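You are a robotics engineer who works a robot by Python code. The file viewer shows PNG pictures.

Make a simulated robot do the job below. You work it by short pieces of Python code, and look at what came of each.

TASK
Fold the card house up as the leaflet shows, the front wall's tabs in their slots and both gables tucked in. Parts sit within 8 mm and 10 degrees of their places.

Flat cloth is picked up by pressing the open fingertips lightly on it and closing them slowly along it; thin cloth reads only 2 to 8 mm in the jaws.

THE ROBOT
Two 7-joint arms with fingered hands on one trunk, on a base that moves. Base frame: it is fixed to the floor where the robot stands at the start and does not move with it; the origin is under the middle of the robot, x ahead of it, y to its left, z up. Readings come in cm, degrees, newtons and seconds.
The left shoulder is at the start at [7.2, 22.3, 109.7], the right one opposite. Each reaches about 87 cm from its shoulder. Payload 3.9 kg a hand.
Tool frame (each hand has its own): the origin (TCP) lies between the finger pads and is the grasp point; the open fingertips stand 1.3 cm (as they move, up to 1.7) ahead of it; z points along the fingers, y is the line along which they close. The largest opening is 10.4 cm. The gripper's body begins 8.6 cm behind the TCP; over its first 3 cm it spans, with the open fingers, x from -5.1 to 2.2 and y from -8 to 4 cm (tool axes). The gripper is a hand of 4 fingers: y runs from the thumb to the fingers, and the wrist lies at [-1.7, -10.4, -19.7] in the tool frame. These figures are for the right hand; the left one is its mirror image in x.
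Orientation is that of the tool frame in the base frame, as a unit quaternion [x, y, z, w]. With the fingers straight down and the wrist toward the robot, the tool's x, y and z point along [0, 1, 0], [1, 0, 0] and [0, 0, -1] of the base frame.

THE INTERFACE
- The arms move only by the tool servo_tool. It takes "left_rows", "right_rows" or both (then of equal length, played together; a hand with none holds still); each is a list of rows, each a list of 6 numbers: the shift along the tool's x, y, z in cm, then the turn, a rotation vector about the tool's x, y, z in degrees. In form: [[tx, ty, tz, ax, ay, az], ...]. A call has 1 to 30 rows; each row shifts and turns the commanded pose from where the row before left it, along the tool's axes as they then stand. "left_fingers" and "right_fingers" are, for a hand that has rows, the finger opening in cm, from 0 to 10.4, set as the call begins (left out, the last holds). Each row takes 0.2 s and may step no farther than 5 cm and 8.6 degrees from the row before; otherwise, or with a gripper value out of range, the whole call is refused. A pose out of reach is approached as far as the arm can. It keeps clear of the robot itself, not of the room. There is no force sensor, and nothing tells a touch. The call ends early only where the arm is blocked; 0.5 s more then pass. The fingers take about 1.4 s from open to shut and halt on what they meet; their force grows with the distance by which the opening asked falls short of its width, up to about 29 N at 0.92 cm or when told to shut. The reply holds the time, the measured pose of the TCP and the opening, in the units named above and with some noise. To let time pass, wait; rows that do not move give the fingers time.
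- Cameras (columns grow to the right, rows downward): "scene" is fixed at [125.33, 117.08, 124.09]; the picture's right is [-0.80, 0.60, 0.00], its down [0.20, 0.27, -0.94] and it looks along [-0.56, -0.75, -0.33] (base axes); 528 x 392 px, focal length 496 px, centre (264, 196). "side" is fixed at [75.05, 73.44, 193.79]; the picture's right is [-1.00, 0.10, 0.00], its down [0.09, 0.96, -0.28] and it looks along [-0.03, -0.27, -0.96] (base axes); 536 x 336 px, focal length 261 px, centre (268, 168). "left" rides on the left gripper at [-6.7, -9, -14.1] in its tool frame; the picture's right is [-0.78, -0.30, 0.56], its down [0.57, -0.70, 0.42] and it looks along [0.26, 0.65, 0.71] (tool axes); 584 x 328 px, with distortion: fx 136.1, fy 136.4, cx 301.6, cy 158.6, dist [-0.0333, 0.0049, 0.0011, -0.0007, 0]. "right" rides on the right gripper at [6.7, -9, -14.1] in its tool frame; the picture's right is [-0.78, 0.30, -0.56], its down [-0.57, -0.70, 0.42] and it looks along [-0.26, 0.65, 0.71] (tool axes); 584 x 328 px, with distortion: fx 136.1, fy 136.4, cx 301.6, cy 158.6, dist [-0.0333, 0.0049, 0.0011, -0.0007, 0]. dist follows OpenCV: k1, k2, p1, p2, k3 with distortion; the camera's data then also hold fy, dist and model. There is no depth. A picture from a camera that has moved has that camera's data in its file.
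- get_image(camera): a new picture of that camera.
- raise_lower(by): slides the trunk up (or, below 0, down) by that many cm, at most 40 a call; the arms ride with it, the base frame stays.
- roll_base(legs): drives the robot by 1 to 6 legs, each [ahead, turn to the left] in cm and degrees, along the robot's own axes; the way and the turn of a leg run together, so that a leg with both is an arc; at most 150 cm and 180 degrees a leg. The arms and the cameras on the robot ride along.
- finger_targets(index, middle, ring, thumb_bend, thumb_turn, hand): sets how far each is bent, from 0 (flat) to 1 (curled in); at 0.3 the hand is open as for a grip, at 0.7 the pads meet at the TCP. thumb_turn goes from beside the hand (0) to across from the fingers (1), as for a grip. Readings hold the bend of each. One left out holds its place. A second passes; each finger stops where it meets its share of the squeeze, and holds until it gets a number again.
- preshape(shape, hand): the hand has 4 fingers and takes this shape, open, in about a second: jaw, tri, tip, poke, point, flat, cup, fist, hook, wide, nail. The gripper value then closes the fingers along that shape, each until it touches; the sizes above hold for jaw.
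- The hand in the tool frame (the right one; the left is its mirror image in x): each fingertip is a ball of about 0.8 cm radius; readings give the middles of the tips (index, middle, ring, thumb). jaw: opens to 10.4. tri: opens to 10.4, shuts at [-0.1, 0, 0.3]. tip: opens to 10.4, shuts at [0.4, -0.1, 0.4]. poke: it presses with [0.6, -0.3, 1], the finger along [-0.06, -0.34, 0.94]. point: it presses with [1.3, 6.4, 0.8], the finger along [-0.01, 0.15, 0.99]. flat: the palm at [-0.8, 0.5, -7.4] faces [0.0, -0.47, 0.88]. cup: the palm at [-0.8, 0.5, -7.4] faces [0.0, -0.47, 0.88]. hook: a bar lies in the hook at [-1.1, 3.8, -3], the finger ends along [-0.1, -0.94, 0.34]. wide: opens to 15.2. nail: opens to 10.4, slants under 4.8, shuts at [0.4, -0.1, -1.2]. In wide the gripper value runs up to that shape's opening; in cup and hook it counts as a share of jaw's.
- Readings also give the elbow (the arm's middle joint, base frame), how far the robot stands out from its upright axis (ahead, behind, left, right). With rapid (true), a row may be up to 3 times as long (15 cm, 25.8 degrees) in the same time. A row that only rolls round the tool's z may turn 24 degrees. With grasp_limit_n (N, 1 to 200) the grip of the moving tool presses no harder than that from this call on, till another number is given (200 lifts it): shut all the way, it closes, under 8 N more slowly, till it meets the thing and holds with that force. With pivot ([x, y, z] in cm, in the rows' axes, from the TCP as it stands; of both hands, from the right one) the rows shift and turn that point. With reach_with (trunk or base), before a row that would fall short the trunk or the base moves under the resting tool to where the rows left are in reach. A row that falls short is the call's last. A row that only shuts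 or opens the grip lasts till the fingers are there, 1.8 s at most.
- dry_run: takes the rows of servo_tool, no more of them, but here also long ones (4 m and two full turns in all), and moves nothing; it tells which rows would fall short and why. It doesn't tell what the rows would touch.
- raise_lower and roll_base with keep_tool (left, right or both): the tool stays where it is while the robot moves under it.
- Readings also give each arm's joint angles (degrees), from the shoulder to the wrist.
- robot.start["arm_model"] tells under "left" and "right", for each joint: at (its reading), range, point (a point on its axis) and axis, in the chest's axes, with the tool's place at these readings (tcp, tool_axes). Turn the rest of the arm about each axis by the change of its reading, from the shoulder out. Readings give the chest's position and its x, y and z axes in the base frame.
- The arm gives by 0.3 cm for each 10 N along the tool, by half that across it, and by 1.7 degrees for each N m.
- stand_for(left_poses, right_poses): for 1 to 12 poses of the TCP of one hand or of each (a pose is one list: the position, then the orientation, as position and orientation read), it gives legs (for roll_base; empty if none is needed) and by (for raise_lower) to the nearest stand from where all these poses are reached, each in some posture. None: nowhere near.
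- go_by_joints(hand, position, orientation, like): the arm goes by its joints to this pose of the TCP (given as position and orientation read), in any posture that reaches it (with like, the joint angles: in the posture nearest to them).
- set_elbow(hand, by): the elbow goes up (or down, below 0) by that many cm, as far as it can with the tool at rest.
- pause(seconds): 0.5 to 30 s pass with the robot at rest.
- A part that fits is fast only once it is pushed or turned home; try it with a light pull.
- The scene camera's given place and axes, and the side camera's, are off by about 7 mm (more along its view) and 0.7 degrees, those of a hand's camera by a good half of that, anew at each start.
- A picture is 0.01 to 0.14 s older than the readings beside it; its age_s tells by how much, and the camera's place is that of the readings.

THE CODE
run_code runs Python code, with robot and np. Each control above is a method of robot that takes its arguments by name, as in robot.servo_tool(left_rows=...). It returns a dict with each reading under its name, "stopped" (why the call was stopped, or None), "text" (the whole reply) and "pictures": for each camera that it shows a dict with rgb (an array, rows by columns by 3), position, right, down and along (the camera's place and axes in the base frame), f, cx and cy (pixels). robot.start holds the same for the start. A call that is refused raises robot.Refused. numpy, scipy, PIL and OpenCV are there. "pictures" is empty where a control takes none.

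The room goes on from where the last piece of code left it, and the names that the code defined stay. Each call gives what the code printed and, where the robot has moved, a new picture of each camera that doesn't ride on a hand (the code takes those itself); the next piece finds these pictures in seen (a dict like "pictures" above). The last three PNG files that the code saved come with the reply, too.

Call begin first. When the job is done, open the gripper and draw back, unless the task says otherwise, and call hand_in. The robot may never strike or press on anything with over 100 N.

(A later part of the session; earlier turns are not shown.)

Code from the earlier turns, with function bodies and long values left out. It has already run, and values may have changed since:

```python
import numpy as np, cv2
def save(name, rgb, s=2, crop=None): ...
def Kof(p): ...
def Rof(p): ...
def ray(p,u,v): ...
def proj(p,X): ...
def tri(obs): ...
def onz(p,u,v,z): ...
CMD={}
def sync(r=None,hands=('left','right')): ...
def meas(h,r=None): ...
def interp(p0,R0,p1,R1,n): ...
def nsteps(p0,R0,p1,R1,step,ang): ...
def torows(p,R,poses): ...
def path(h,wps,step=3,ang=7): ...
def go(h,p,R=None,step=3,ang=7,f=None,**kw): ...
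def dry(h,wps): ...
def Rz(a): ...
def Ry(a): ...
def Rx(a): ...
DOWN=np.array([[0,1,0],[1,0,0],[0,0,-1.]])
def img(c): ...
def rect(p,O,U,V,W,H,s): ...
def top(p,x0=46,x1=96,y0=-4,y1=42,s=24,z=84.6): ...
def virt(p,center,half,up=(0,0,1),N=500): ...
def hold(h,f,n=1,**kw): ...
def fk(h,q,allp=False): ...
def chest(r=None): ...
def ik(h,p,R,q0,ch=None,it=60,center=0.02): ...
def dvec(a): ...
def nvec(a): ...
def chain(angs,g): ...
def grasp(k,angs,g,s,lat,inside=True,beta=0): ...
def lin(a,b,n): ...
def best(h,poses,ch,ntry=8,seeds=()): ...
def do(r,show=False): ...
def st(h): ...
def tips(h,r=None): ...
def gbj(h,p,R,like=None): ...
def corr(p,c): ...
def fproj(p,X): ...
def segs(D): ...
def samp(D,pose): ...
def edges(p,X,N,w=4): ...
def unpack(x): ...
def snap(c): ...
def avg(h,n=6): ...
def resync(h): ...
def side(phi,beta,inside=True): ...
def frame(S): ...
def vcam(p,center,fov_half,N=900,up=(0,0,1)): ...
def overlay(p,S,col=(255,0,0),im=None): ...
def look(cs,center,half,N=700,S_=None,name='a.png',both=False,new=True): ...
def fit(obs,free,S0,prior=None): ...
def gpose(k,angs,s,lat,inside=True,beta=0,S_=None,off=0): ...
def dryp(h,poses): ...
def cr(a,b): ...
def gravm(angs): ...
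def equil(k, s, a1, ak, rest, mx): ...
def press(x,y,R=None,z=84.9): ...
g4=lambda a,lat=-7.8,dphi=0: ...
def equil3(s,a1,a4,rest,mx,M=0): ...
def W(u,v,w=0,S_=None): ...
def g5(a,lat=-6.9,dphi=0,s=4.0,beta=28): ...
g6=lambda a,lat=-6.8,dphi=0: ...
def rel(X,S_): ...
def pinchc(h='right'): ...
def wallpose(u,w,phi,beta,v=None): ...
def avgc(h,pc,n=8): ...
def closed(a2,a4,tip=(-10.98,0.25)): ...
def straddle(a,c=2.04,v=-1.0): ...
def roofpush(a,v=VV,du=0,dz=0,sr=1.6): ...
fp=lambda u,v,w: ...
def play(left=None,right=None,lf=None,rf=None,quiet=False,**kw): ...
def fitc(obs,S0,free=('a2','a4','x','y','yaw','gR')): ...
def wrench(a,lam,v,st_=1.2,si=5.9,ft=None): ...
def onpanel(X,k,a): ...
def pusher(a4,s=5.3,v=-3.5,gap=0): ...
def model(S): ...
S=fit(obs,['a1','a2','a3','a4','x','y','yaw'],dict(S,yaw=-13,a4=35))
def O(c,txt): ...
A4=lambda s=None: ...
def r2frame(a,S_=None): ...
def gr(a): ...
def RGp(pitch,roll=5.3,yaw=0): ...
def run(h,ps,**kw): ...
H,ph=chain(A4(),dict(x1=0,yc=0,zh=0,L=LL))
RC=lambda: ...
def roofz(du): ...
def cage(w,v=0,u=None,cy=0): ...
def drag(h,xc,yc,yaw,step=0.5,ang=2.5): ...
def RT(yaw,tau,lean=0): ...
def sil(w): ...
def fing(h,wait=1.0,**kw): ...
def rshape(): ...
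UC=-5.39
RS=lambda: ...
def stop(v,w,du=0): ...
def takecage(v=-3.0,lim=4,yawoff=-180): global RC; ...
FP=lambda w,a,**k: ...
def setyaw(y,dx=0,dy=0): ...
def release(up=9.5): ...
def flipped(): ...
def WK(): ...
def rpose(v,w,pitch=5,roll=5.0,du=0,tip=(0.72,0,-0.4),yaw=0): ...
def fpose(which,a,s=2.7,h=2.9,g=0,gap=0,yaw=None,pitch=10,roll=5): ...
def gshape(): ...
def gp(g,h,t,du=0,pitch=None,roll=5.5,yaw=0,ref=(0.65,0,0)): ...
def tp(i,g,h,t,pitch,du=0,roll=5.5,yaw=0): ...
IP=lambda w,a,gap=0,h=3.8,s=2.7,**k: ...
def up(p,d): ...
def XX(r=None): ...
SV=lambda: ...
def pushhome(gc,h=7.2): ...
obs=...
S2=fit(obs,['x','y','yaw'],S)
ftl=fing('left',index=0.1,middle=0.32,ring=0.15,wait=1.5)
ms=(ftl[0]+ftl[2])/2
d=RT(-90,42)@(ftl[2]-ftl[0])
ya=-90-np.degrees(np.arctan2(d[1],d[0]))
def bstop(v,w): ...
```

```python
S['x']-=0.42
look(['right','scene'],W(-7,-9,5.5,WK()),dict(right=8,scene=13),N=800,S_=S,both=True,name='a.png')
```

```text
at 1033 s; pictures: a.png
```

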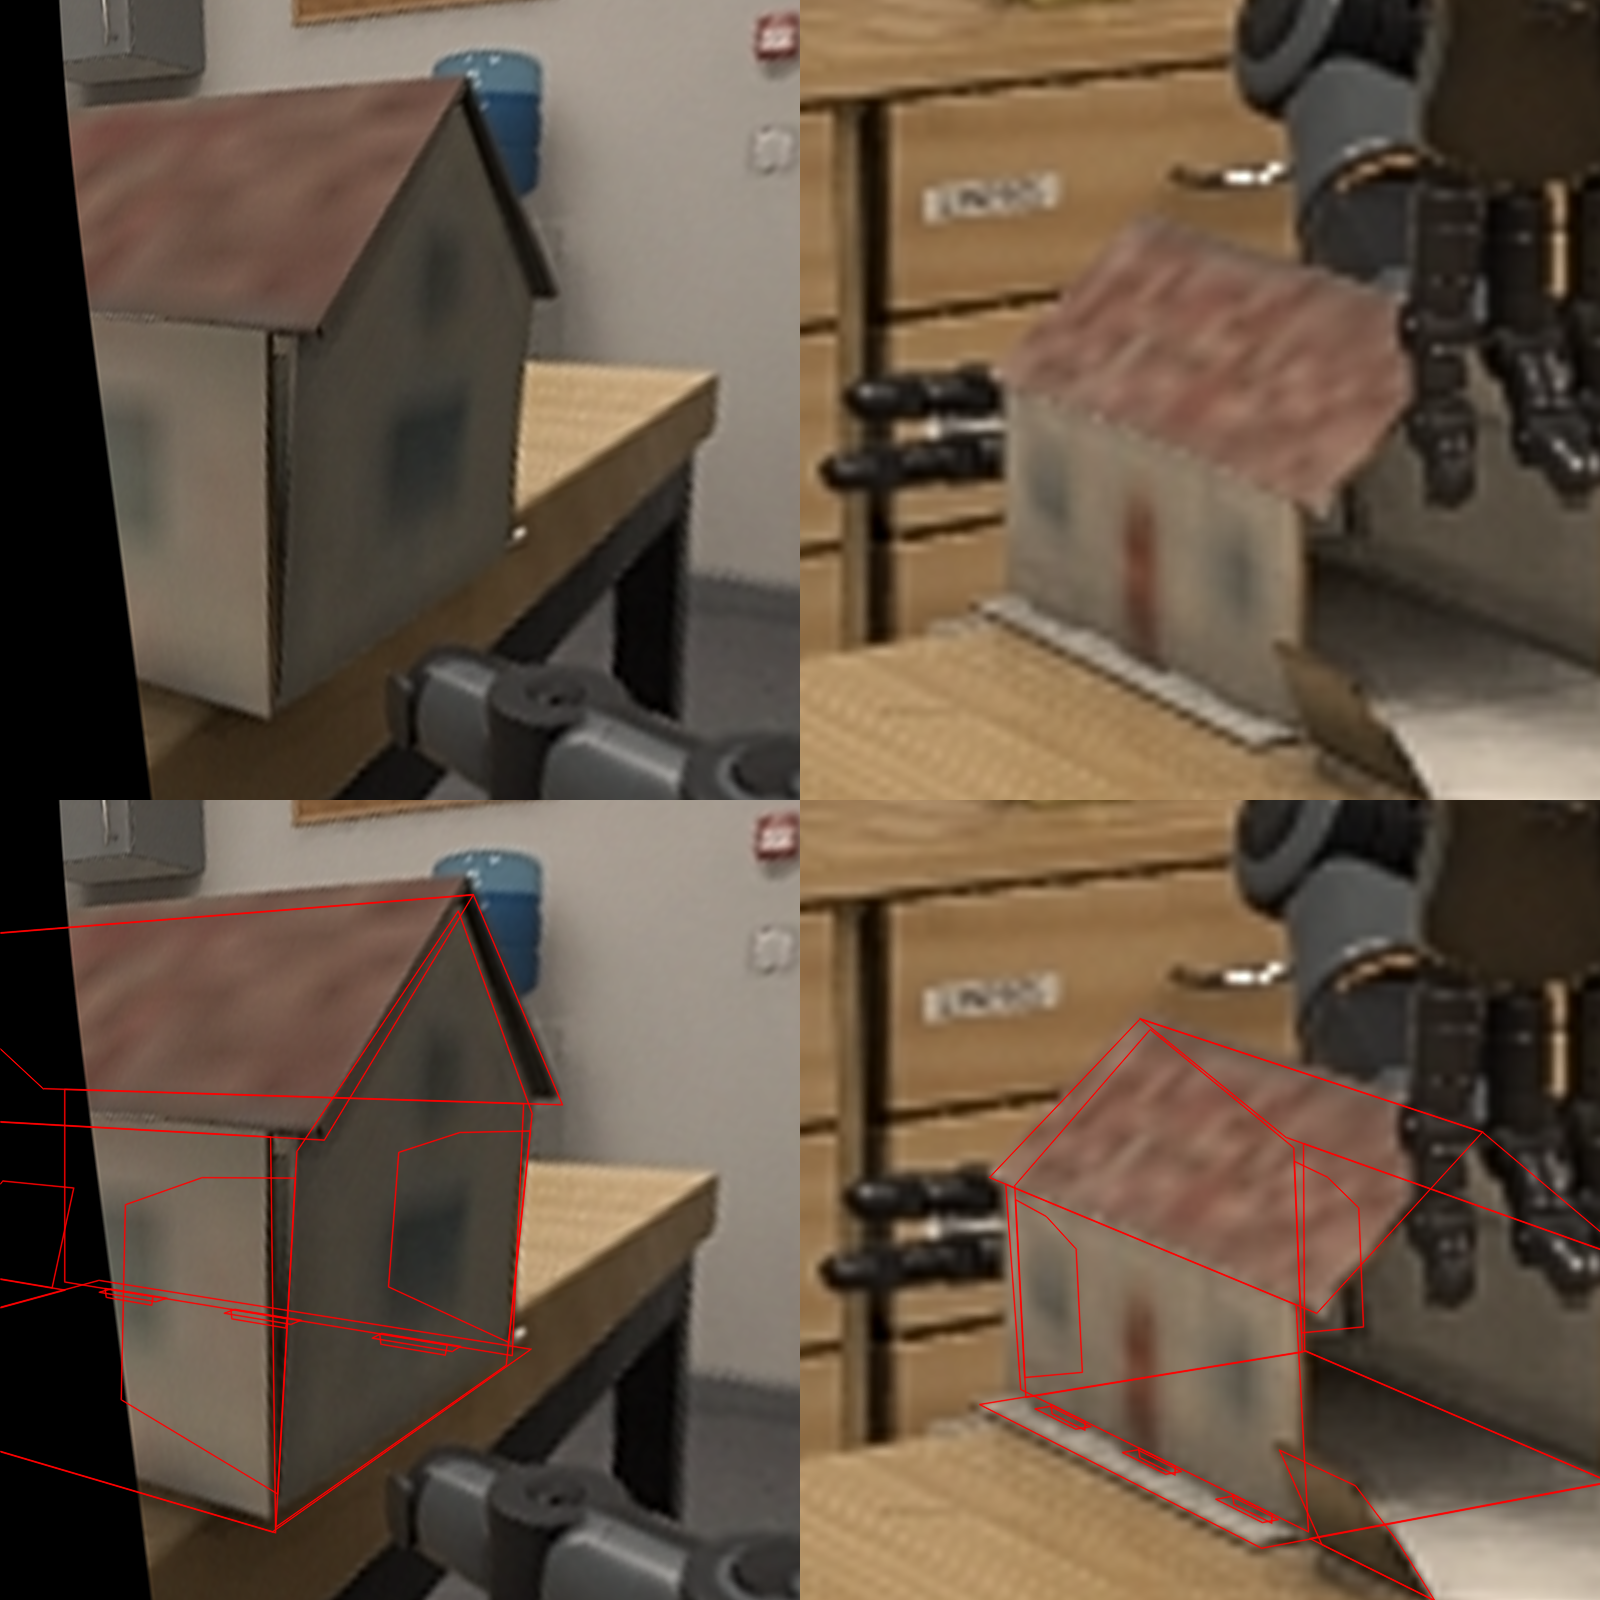

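```python
run('left',path('left',[bstop(10.9,8.4)],step=0.4)); print(rel(tips('left'),WK()))
def pushhome(gc,h=8.3):
    run('right',path('right',[rpose(-23,4,pitch=0,yaw=-30,du=-2),tp(2,45,8,-5,0),tp(2,76,h,-1.3,0)],step=2))
    run('right',[tp(2,g,h,-0.95,0) for g in np.linspace(79,gc,14)]); print('ring',rel(tips('right'),WK())[2]); print(rel(tips('left'),WK()))
    look(['right','scene'],W(-5.4,0,6,WK()),dict(right=14,scene=14),N=700,S_=S,both=False,name='b.png')
    run('right',path('right',[tp(2,78,h,-1.5,0),tp(2,45,8,-5,0)],step=0.8))
    run('right',path('right',[rpose(-23,3,pitch=0,yaw=-30,du=-2),SV()],step=2))
S.update(gL=90)
pushhome(97)
look(['right','scene'],W(-7,-9,5.5,WK()),dict(right=8,scene=13),N=800,S_=S,both=True,name='a.png')
```

```text
every row is in reach
left at [53.08 29.01 98.17] err [ 0.08 -0.16  0.02] ang 0.3 w 3.7 q [ 94.  75. -96.  91. -78.  79. 111.]
[[ -7.95  10.76   8.41]
 [ -4.82  13.68   8.97]
 [ -2.67  10.77   8.37]
 [-10.55  11.07  12.86]]
every row is in reach
right at [51.87 -0.56 95.81] err [-0.08 -0.07 -0.  ] ang 0.3 w 15.67 q [  48.   67.  -78.  105. -109.  -24.  -87.]
every row is in reach
right at [52.08  2.51 96.21] err [ 0.   -0.34 -0.22] ang 0.6 w 15.67 q [  47.   63.  -76.  104. -101.  -21.  -96.]
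ring [-5.92 -9.05  8.27]
[[ -7.68  11.27   8.43]
 [ -4.59  14.36   9.32]
 [ -2.38  11.3    8.4 ]
 [-10.3   11.54  12.88]]
every row is in reach
right at [51.57 -6.44 90.11] err [-0.16 -0.03 -0.09] ang 0.4 w 15.66 q [  48.   69.  -86.   97. -119.  -34.  -76.]
every row is in reach
right at [48.78 -7.23 86.26] err [-0.24  0.13 -0.05] ang 0.1 w 15.66 q [  11.   37.  -71.  102.  -67.  -80. -157.]
at 1047 s; pictures: scene, side, b.png, a.png
```

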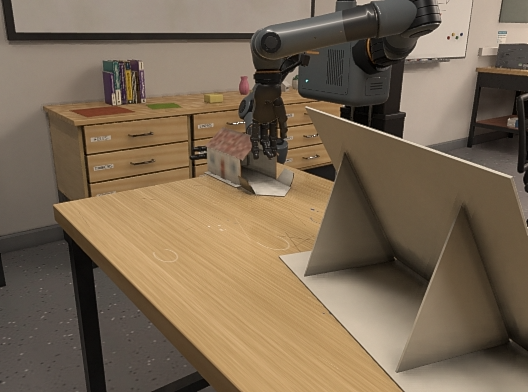

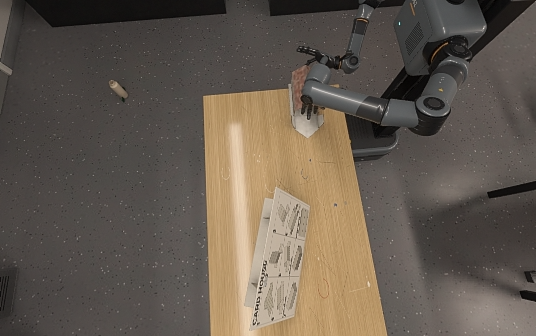

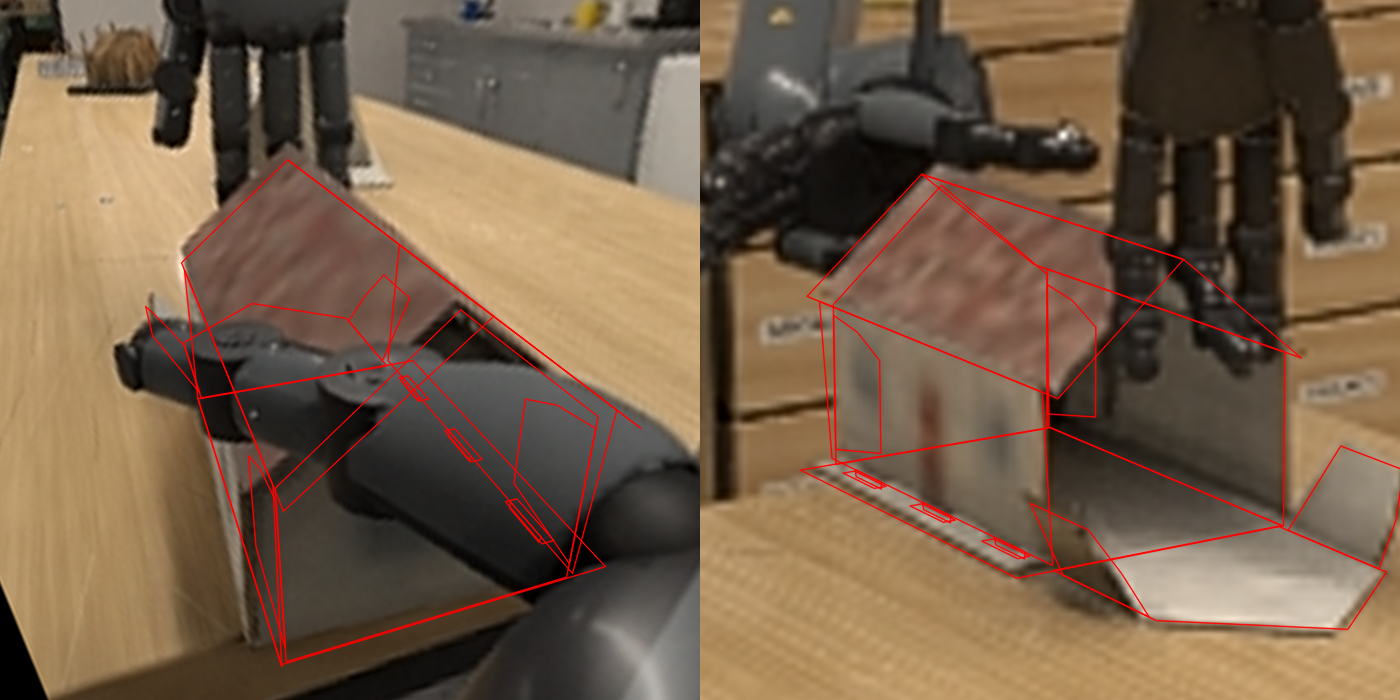

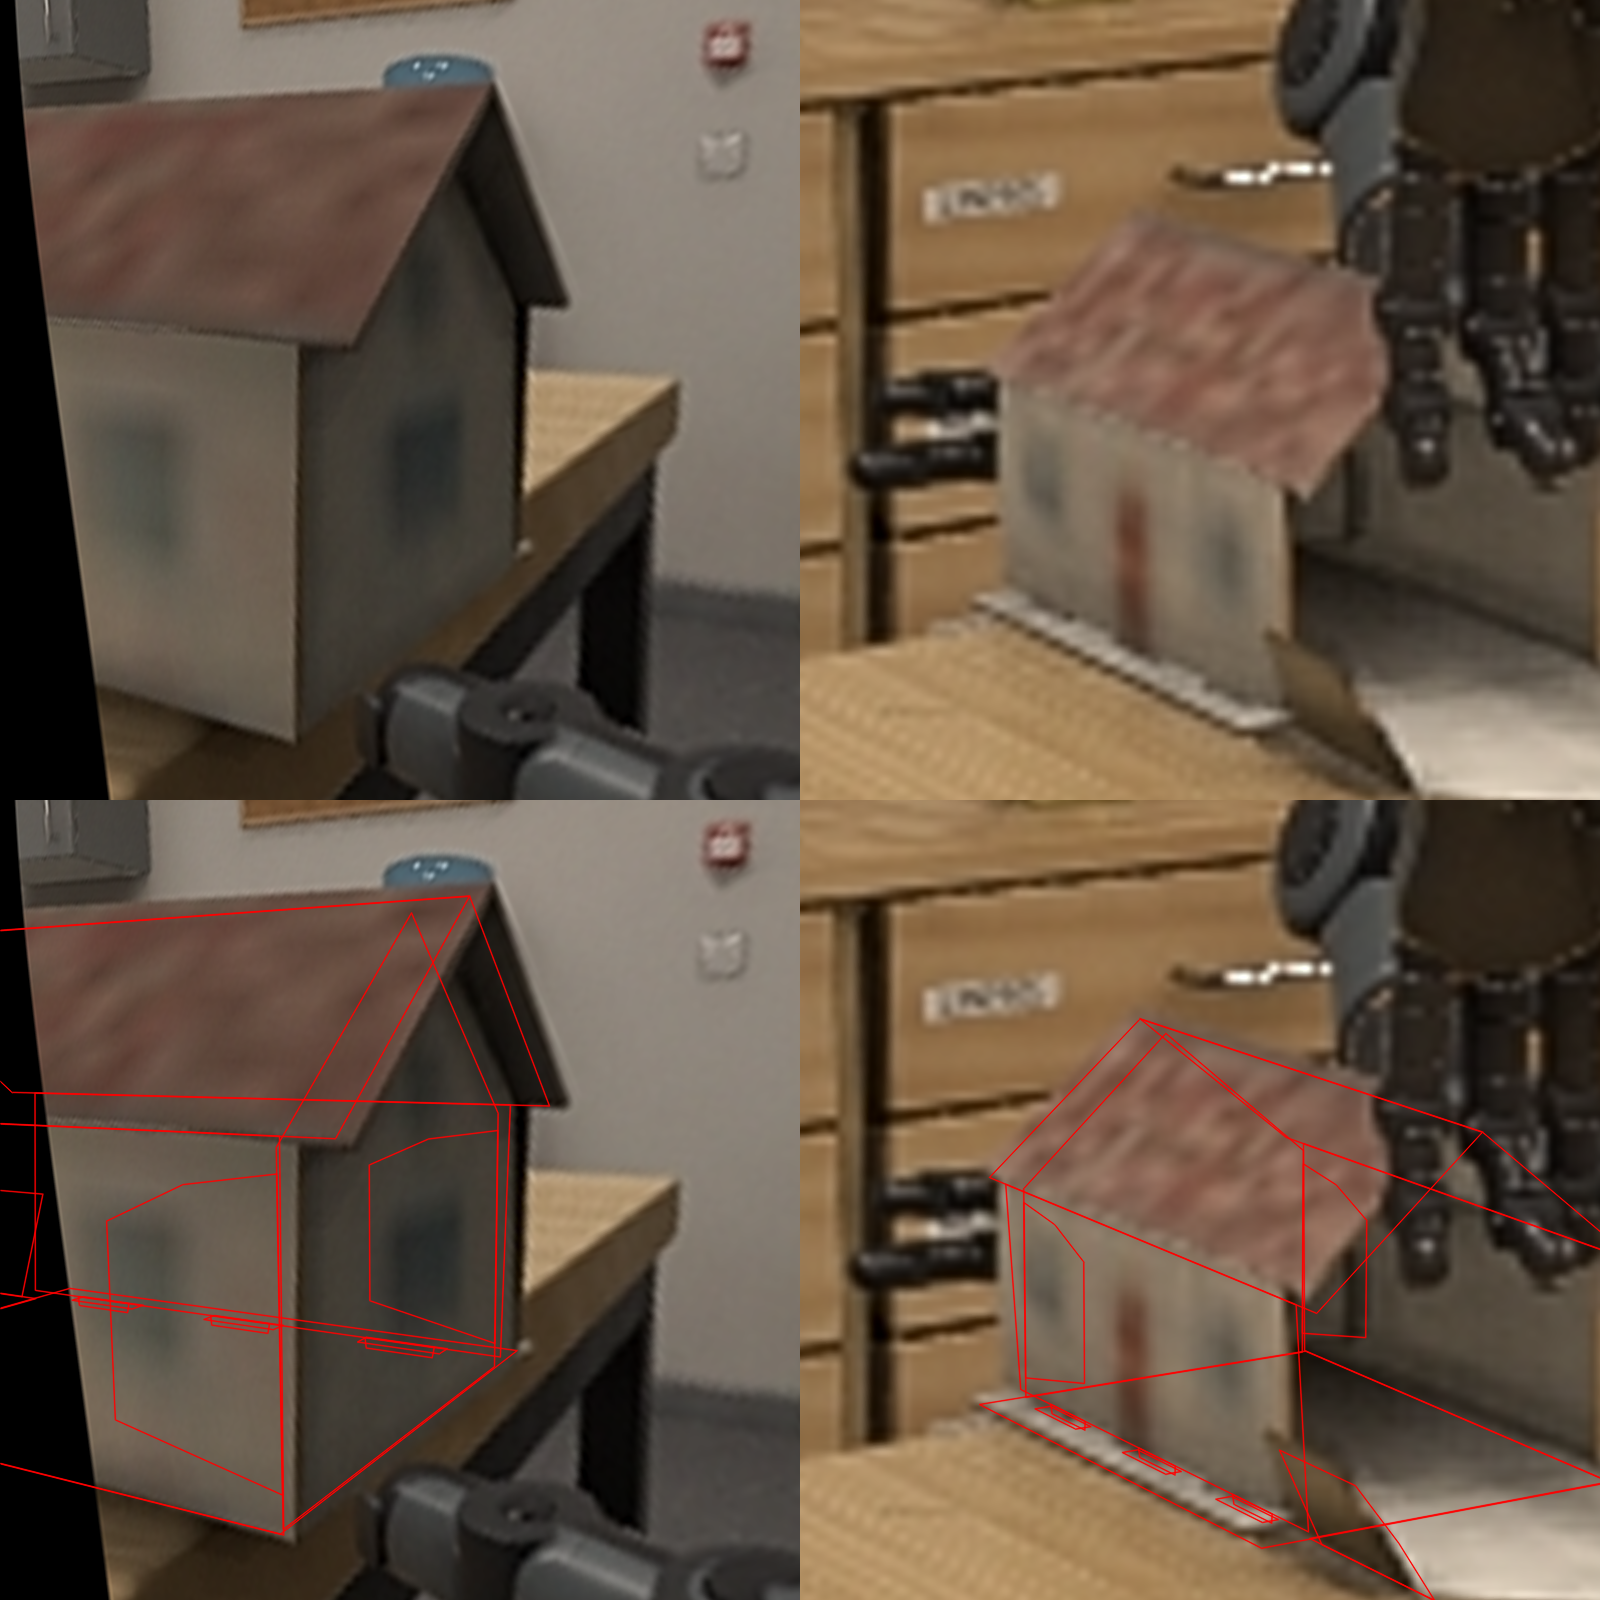

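```python
import inspect
print(S)
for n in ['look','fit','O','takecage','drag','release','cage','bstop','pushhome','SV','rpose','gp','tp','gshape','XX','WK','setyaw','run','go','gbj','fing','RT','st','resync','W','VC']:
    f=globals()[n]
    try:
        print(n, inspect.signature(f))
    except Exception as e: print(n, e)
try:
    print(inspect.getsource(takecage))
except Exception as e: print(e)
look(['right','left','scene'])
```

```text
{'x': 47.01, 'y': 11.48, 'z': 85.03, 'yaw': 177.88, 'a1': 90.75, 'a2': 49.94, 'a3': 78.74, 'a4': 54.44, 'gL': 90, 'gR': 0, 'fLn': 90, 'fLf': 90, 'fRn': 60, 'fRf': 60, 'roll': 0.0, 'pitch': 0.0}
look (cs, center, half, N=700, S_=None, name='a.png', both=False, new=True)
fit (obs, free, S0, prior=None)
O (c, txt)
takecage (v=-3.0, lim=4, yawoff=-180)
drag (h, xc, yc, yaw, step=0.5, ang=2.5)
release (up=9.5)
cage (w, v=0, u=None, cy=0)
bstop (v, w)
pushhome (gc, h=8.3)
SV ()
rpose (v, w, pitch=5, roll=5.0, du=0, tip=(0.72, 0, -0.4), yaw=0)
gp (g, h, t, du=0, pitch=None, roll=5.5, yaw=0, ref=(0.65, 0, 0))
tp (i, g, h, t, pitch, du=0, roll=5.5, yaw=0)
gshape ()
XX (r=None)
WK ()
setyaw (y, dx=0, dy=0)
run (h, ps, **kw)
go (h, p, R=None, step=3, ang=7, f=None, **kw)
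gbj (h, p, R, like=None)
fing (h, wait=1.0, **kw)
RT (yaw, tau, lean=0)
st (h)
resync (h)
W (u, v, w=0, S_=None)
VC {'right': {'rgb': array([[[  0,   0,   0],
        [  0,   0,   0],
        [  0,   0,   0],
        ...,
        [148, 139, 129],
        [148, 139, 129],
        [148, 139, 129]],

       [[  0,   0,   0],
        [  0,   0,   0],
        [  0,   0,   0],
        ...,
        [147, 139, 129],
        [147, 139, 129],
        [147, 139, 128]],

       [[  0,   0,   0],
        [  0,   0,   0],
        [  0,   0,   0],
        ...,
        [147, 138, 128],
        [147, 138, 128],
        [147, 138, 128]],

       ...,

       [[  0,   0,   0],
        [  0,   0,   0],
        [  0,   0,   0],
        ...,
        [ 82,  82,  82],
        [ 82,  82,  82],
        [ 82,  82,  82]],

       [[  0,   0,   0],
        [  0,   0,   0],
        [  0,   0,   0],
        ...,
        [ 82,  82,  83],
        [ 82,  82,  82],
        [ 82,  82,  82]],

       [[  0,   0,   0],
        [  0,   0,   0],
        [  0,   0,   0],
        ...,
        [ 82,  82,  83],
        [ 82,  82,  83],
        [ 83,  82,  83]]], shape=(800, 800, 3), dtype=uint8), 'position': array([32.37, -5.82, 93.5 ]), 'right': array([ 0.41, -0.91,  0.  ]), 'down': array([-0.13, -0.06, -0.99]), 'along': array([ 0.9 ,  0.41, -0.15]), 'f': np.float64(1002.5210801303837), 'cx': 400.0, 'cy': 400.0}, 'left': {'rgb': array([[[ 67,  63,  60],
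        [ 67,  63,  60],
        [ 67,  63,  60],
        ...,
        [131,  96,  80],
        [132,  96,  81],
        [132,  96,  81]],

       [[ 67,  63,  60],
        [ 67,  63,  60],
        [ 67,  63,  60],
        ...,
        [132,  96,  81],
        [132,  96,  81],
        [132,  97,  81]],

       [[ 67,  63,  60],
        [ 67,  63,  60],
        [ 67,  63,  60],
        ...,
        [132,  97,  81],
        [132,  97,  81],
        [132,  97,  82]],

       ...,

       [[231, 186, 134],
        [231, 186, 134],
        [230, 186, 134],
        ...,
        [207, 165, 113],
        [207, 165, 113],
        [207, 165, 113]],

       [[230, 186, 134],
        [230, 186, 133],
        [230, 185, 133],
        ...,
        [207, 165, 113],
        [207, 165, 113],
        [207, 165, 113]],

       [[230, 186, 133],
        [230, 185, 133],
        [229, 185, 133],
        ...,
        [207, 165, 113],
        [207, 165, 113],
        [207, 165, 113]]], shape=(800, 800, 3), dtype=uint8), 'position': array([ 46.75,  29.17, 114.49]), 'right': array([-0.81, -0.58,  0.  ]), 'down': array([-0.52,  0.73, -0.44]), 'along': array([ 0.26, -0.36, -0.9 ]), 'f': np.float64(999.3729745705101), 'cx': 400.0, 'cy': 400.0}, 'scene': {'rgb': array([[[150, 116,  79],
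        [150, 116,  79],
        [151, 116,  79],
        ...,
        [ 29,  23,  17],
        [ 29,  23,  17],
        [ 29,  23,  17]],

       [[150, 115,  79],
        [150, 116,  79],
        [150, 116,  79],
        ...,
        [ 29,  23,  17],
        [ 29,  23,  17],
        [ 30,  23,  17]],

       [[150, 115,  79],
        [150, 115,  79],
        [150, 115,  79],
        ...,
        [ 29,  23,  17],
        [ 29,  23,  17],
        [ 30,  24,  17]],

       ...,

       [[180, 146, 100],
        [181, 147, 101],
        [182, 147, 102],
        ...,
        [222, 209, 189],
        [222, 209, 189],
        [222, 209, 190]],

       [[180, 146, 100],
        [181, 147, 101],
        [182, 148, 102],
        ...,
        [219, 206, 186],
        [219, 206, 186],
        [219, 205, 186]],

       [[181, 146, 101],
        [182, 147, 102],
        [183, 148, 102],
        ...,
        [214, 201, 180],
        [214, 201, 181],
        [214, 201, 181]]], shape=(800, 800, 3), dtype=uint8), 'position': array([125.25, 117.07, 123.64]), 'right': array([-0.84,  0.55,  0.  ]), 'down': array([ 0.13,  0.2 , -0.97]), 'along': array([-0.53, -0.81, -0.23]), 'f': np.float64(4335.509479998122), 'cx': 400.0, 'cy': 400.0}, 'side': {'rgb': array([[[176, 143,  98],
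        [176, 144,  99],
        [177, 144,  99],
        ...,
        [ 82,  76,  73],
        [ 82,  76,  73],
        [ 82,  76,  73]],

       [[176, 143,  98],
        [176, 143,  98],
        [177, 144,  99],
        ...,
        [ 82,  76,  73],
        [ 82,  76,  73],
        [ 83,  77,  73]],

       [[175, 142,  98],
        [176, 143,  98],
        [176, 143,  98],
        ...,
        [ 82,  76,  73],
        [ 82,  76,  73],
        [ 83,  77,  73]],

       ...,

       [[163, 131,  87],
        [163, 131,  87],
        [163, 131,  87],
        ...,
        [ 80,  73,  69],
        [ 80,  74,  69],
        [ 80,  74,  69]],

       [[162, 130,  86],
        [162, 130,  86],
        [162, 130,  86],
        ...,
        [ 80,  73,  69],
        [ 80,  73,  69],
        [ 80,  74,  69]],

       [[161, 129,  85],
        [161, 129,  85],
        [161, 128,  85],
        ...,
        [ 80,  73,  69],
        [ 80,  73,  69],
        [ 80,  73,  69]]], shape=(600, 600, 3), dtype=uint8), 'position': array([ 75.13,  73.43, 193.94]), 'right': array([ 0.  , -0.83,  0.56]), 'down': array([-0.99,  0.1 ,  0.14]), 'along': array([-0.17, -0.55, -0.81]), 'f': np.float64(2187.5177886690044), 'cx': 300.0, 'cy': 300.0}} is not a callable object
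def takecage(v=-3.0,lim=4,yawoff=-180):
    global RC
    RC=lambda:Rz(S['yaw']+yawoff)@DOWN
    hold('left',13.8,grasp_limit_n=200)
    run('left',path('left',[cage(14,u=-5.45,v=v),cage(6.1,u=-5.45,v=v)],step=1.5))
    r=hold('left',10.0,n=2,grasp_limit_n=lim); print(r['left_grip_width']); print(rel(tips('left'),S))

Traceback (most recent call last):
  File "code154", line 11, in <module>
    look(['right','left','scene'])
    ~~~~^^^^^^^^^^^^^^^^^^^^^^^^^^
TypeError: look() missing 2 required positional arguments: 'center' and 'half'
at 1047 s; pictures: none, as the robot has not moved
```

```python
look(['right','side','scene'],W(-5.4,8,5),{'right':9,'side':14,'scene':14},N=700,both=True)
```

```text
at 1047 s; pictures: none, as the robot has not moved
```

```python
import os; print(os.getcwd(), os.listdir('.'))
look(['right','side','scene'],W(-5.4,8,5),{'right':9,'side':14,'scene':14},N=600,both=True,name='c.png')
```

```text
/workdir/runs/start0 ['leaf2.png', 'now.json', '.link', 'r.png', 'leaf.png', 't0.png', '.new', 'a.png', 'leaf1.png', '.mark', 'c.png', 's.png', '.shown', 'l.png', 't2.png', 'printed.txt', 'pics', 't1.png', 'b.png']
at 1047 s; pictures: c.png
```

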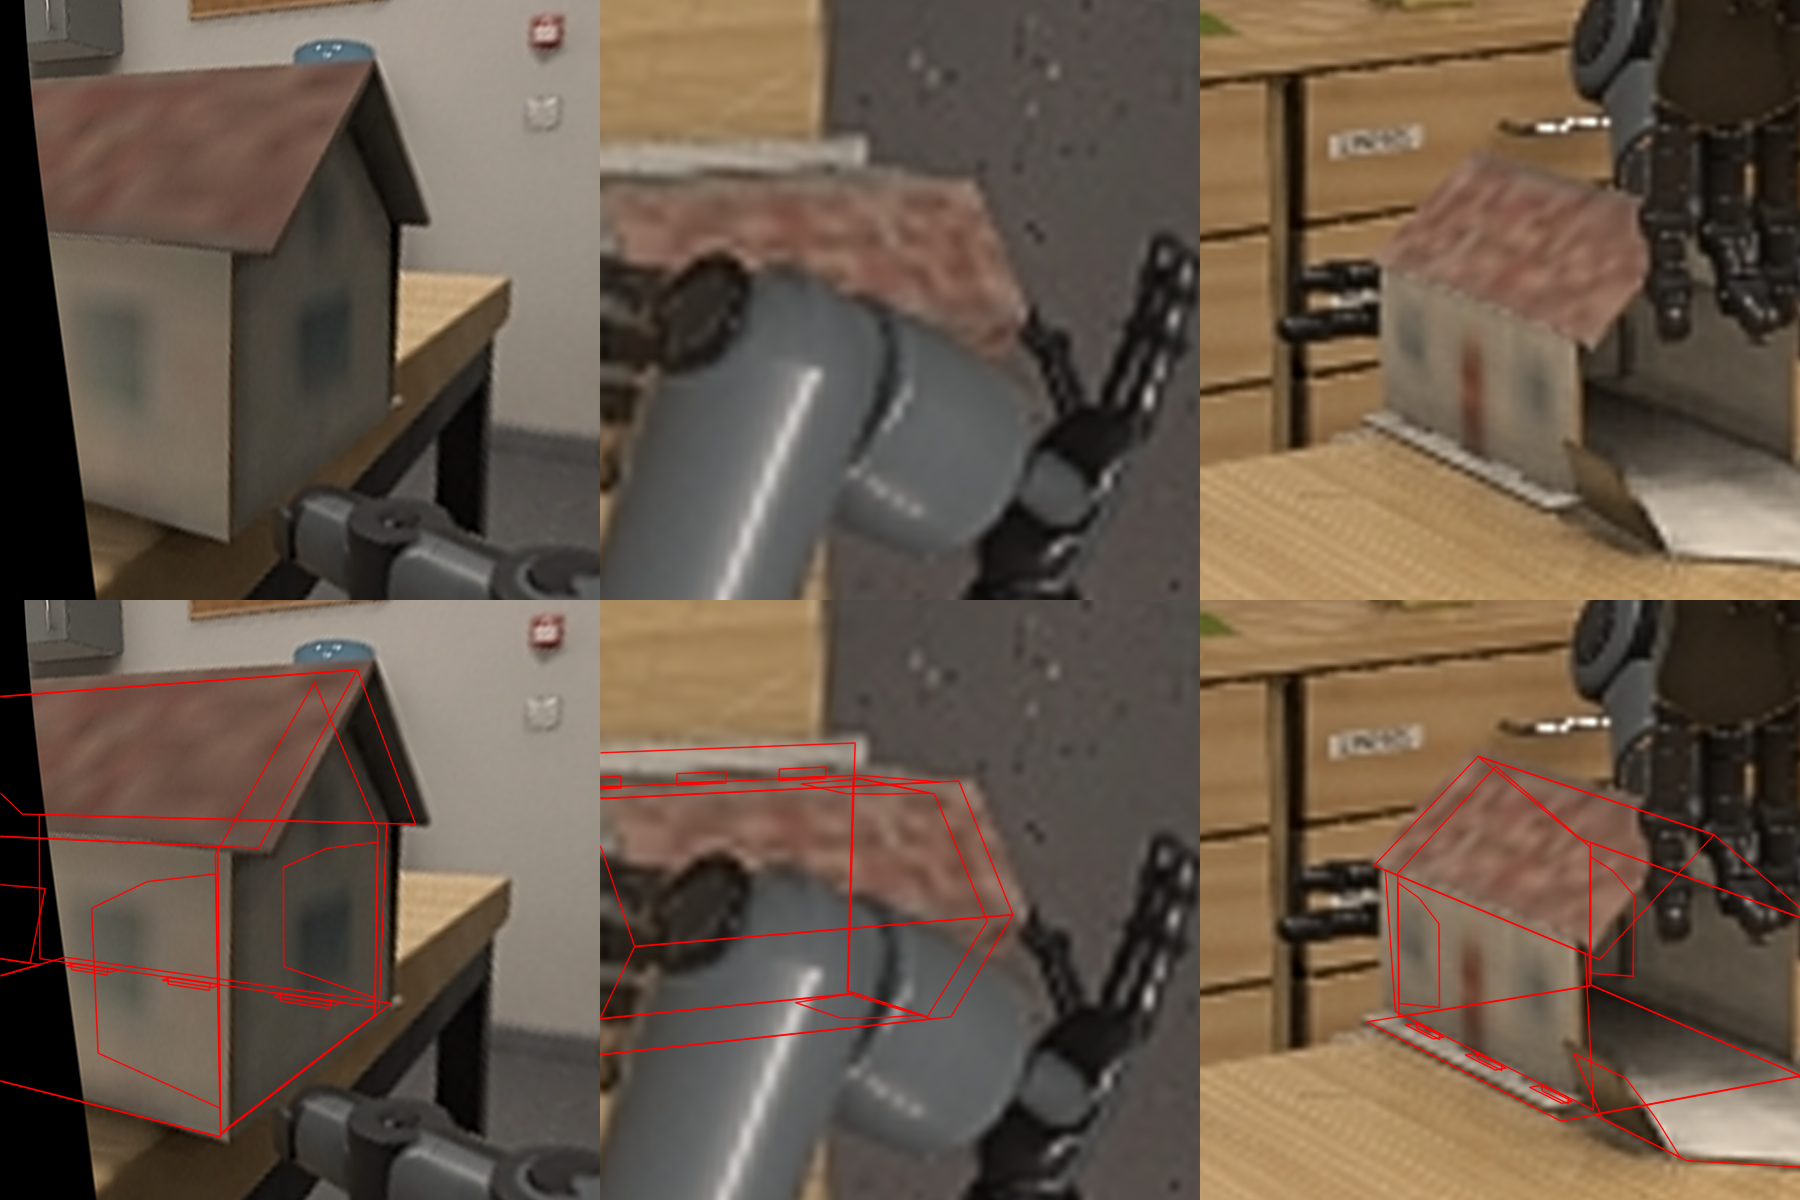

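```python
run('left',path('left',[bstop(13,8.4),bstop(14,16)],step=1.2))
look(['right'],W(-5.4,8.5,5.5),7.5,N=1100,name='d.png')
look(['scene','side','left'],W(-5.4,0,5),{'left':16,'side':16,'scene':15},N=650,name='e.png')
```

```text
every row is in reach
left at [ 53.21  32.27 105.76] err [0.1  0.   0.01] ang 0.3 w 3.7 q [100.  80. -95.  88. -75.  88. 105.]
at 1050 s; pictures: scene, side, d.png, e.png
```

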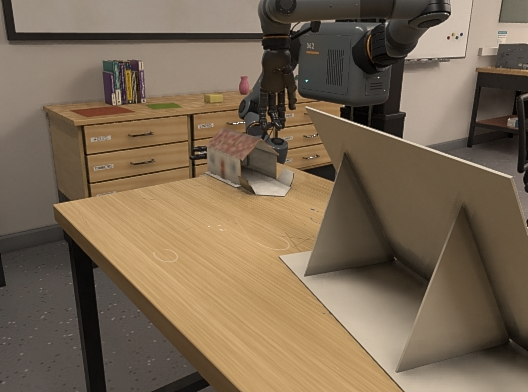

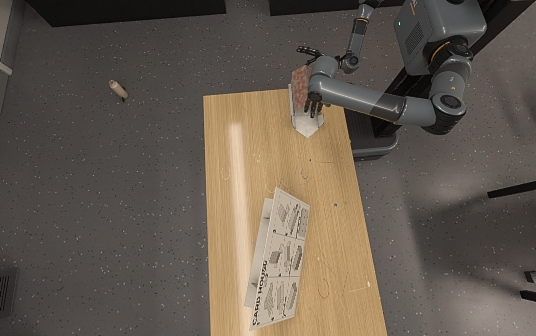

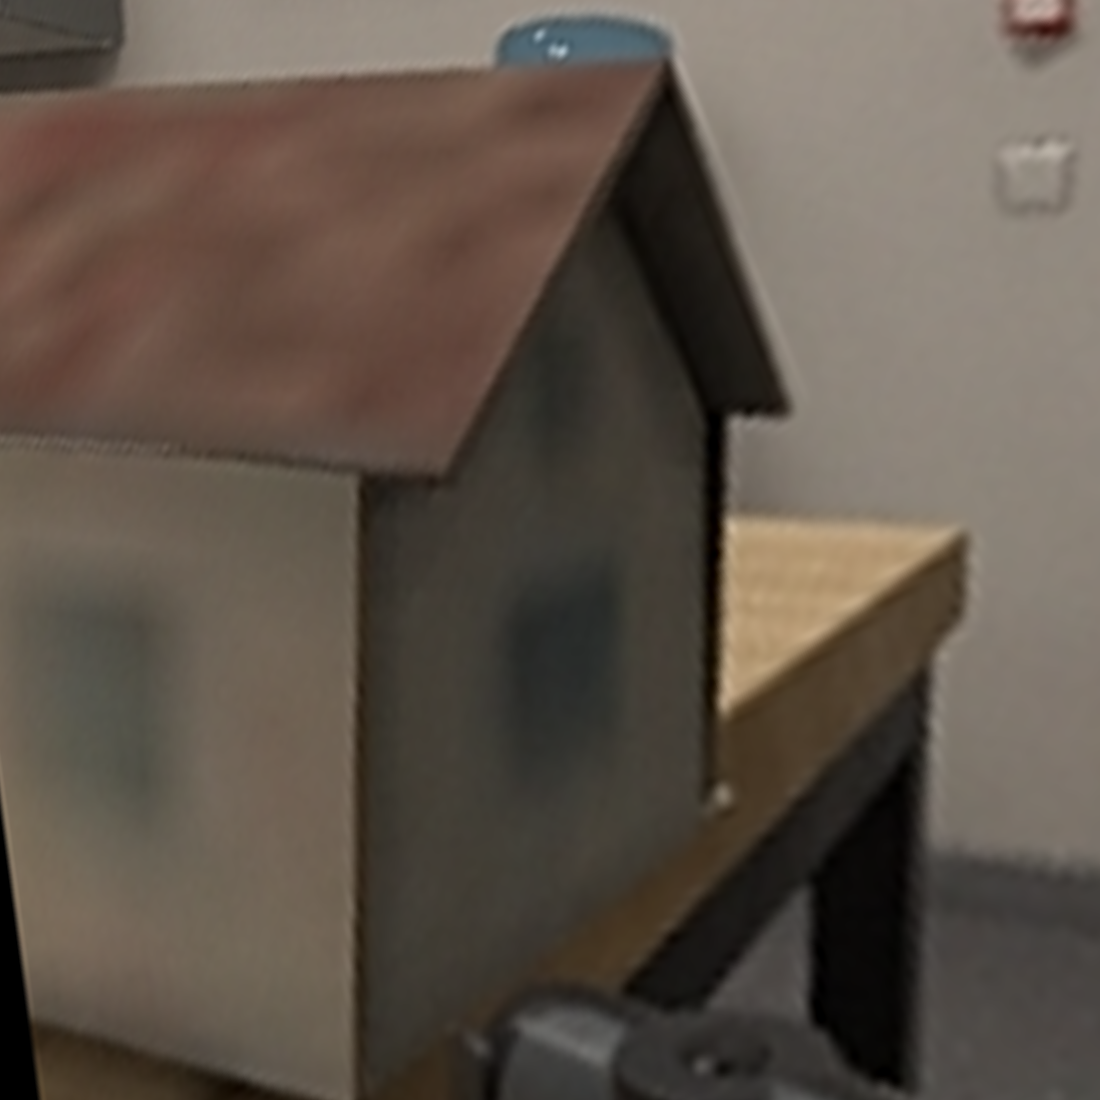

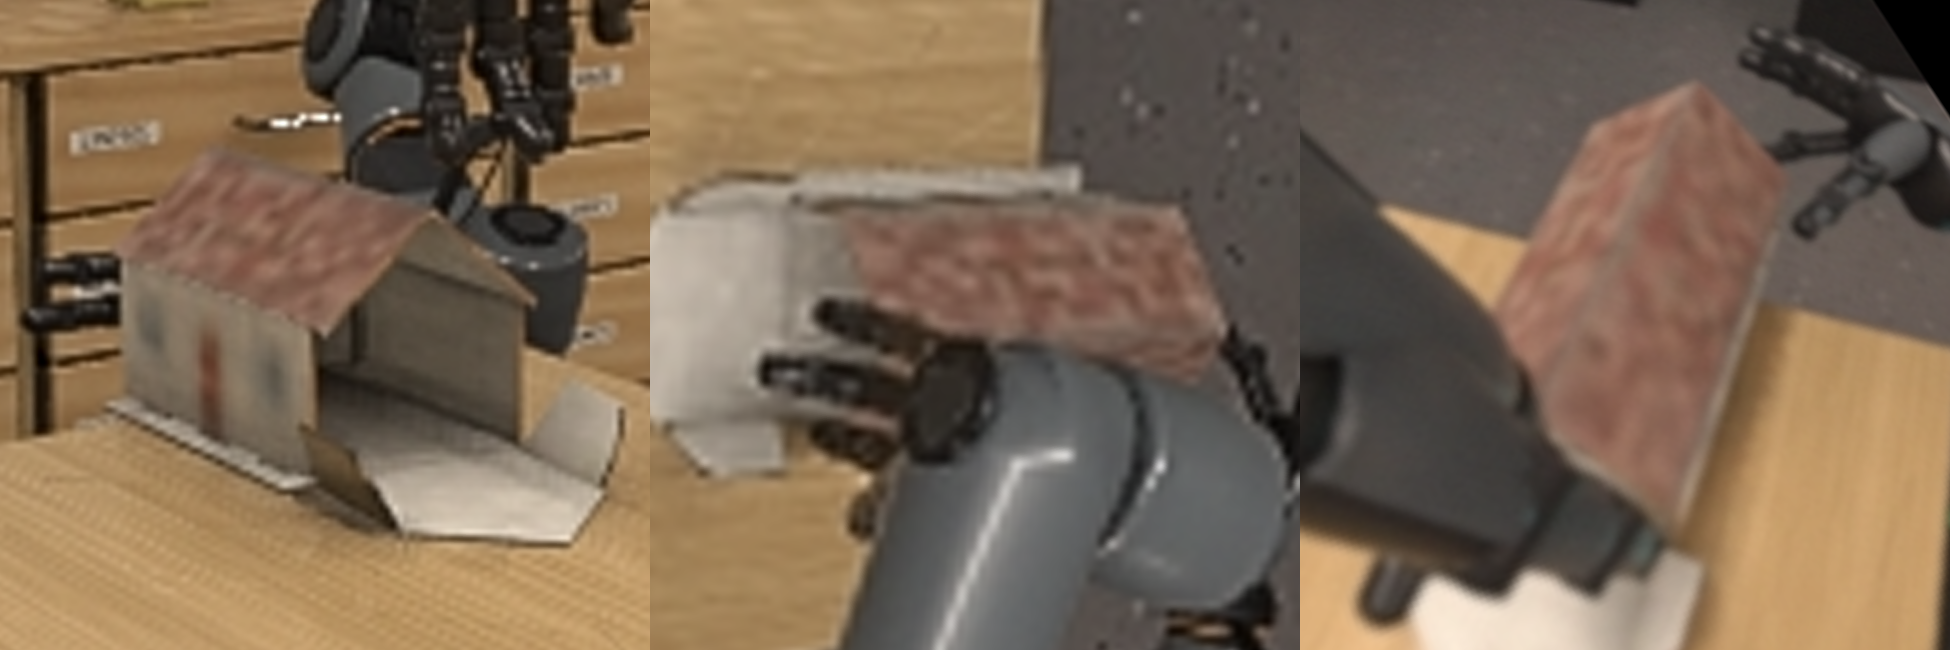

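```python
pt,_=model(S)
print({k:tuple(np.round(rel(v,S),1)) for k,v in pt.items() if k[0] in 'rb' or k[:2] in('fl','fw','gR')})
obs=O('scene','r11R 432 215;r21R 325 333;r10R 535 303;flnR 290 490;flnL 105 405;gRap 570 541')+O('left','r11L 395 82;r10L 487 178;r21L 290 128')+O('side','flnL 430 165;r21L 530 205;r11L 575 330')
S1=fit(obs,['x','y','yaw'],S)
run('right',path('right',[rpose(-23,3,pitch=0,yaw=-30,du=-2),rpose(-30,8,pitch=0,du=3)],step=2))
r=do(robot.raise_lower(by=8,keep_tool='both')); resync('right'); resync('left'); st('left'); st('right')
```

```text
{'flnL': (np.float64(-12.2), np.float64(8.5), np.float64(0.0)), 'flnR': (np.float64(-12.2), np.float64(-8.5), np.float64(0.0)), 'flfR': (np.float64(0.0), np.float64(-8.5), np.float64(0.0)), 'flfL': (np.float64(-0.0), np.float64(8.5), np.float64(0.0)), 'bw0L': (np.float64(-0.0), np.float64(8.6), np.float64(0.0)), 'bw0R': (np.float64(0.0), np.float64(-8.6), np.float64(0.0)), 'bw1R': (np.float64(-0.1), np.float64(-8.6), np.float64(7.0)), 'bw1L': (np.float64(-0.1), np.float64(8.6), np.float64(7.0)), 'r10L': (np.float64(-0.1), np.float64(9.6), np.float64(7.0)), 'r10R': (np.float64(-0.1), np.float64(-9.6), np.float64(7.0)), 'r11R': (np.float64(-5.6), np.float64(-9.6), np.float64(11.6)), 'r11L': (np.float64(-5.6), np.float64(9.6), np.float64(11.6)), 'r20L': (np.float64(-5.6), np.float64(9.6), np.float64(11.6)), 'r20R': (np.float64(-5.6), np.float64(-9.6), np.float64(11.6)), 'r21R': (np.float64(-11.2), np.float64(-9.6), np.float64(7.0)), 'r21L': (np.float64(-11.2), np.float64(9.6), np.float64(7.0)), 'fw0L': (np.float64(-11.2), np.float64(8.6), np.float64(7.0)), 'fw0R': (np.float64(-11.2), np.float64(-8.6), np.float64(7.0)), 'fw1R': (np.float64(-10.7), np.float64(-8.6), np.float64(0.3)), 'fw1L': (np.float64(-10.7), np.float64(8.6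), np.float64(0.3)), 'gRn0': (np.float64(-10.6), np.float64(-8.4), np.float64(0.0)), 'gRn1': (np.float64(-10.6), np.float64(-15.3), np.float64(0.0)), 'gRap': (np.float64(-5.4), np.float64(-19.7), np.float64(0.0)), 'gRf1': (np.float64(-0.2), np.float64(-15.3), np.float64(0.0)), 'gRf0': (np.float64(-0.2), np.float64(-8.4), np.float64(0.0))}
{'x': 46.92, 'y': 10.7, 'yaw': 177.97} res [0.27 0.36 0.16 0.29 0.16 0.17 0.13 0.18 0.15 0.36 0.18 0.05]
every row is in reach
right at [ 54.27 -18.38  92.11] err [ 0.04  0.03 -0.2 ] ang 0.3 w 15.66 q [  50.   80.  -84.   90. -136.  -44.  -52.]
left [ 53.23  32.2  105.77] q [93.9, 78.1, -98.8, 90.1, -77.8, 78.2, 107.0] el [25.44, 44.16, 134.9] w 3.7
right [ 54.29 -18.38  92.11] q [45.1, 68.1, -86.5, 76.3, -136.4, -50.3, -56.2] el [23.1, -45.85, 118.17] w 15.66
at 1060 s; pictures: scene, side
```

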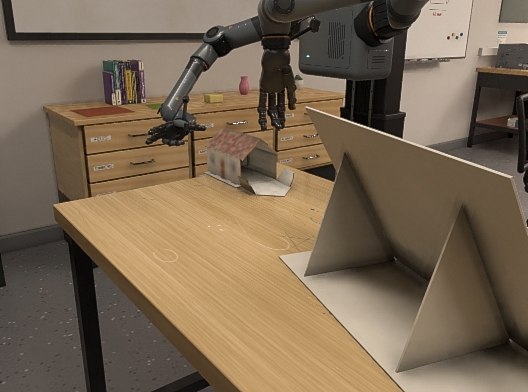

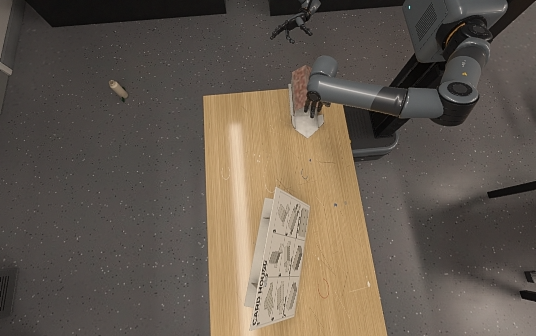

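```python
S.update(x=46.92,y=10.8,yaw=177.97)
print(ya, H)
do(robot.preshape(shape='wide',hand='left')); do(robot.pause(seconds=2)); resync('left')
RC=lambda:Rz(S['yaw']-360)@DOWN
p,R=CMD['left']
ps=path('left',[((53,29,109),RT(-130,15)),(W(-5.45,-6,22),RT(-150,0)),cage(17,u=-5.45,v=3)],step=2,ang=6)
run('left',ps)
look(['scene','left'],W(-5.4,0,7),{'left':16,'scene':15},N=700,name='e.png',both=True)
```

```text
-98.55140810612345 [array([0, 0, 0]), array([0.01, 0.  , 7.05]), array([-5.42,  0.  , 11.74]), array([-11.1 ,   0.  ,   7.36]), array([-10.84,   0.  ,   0.57])]
every row is in reach
left at [ 52.2    7.43 102.  ] err [-0.06 -0.18 -0.03] ang 0.3 w 15.14 q [ 87.  35. -93.  58. -55. 105.  35.]
at 1070 s; pictures: scene, side, e.png
```

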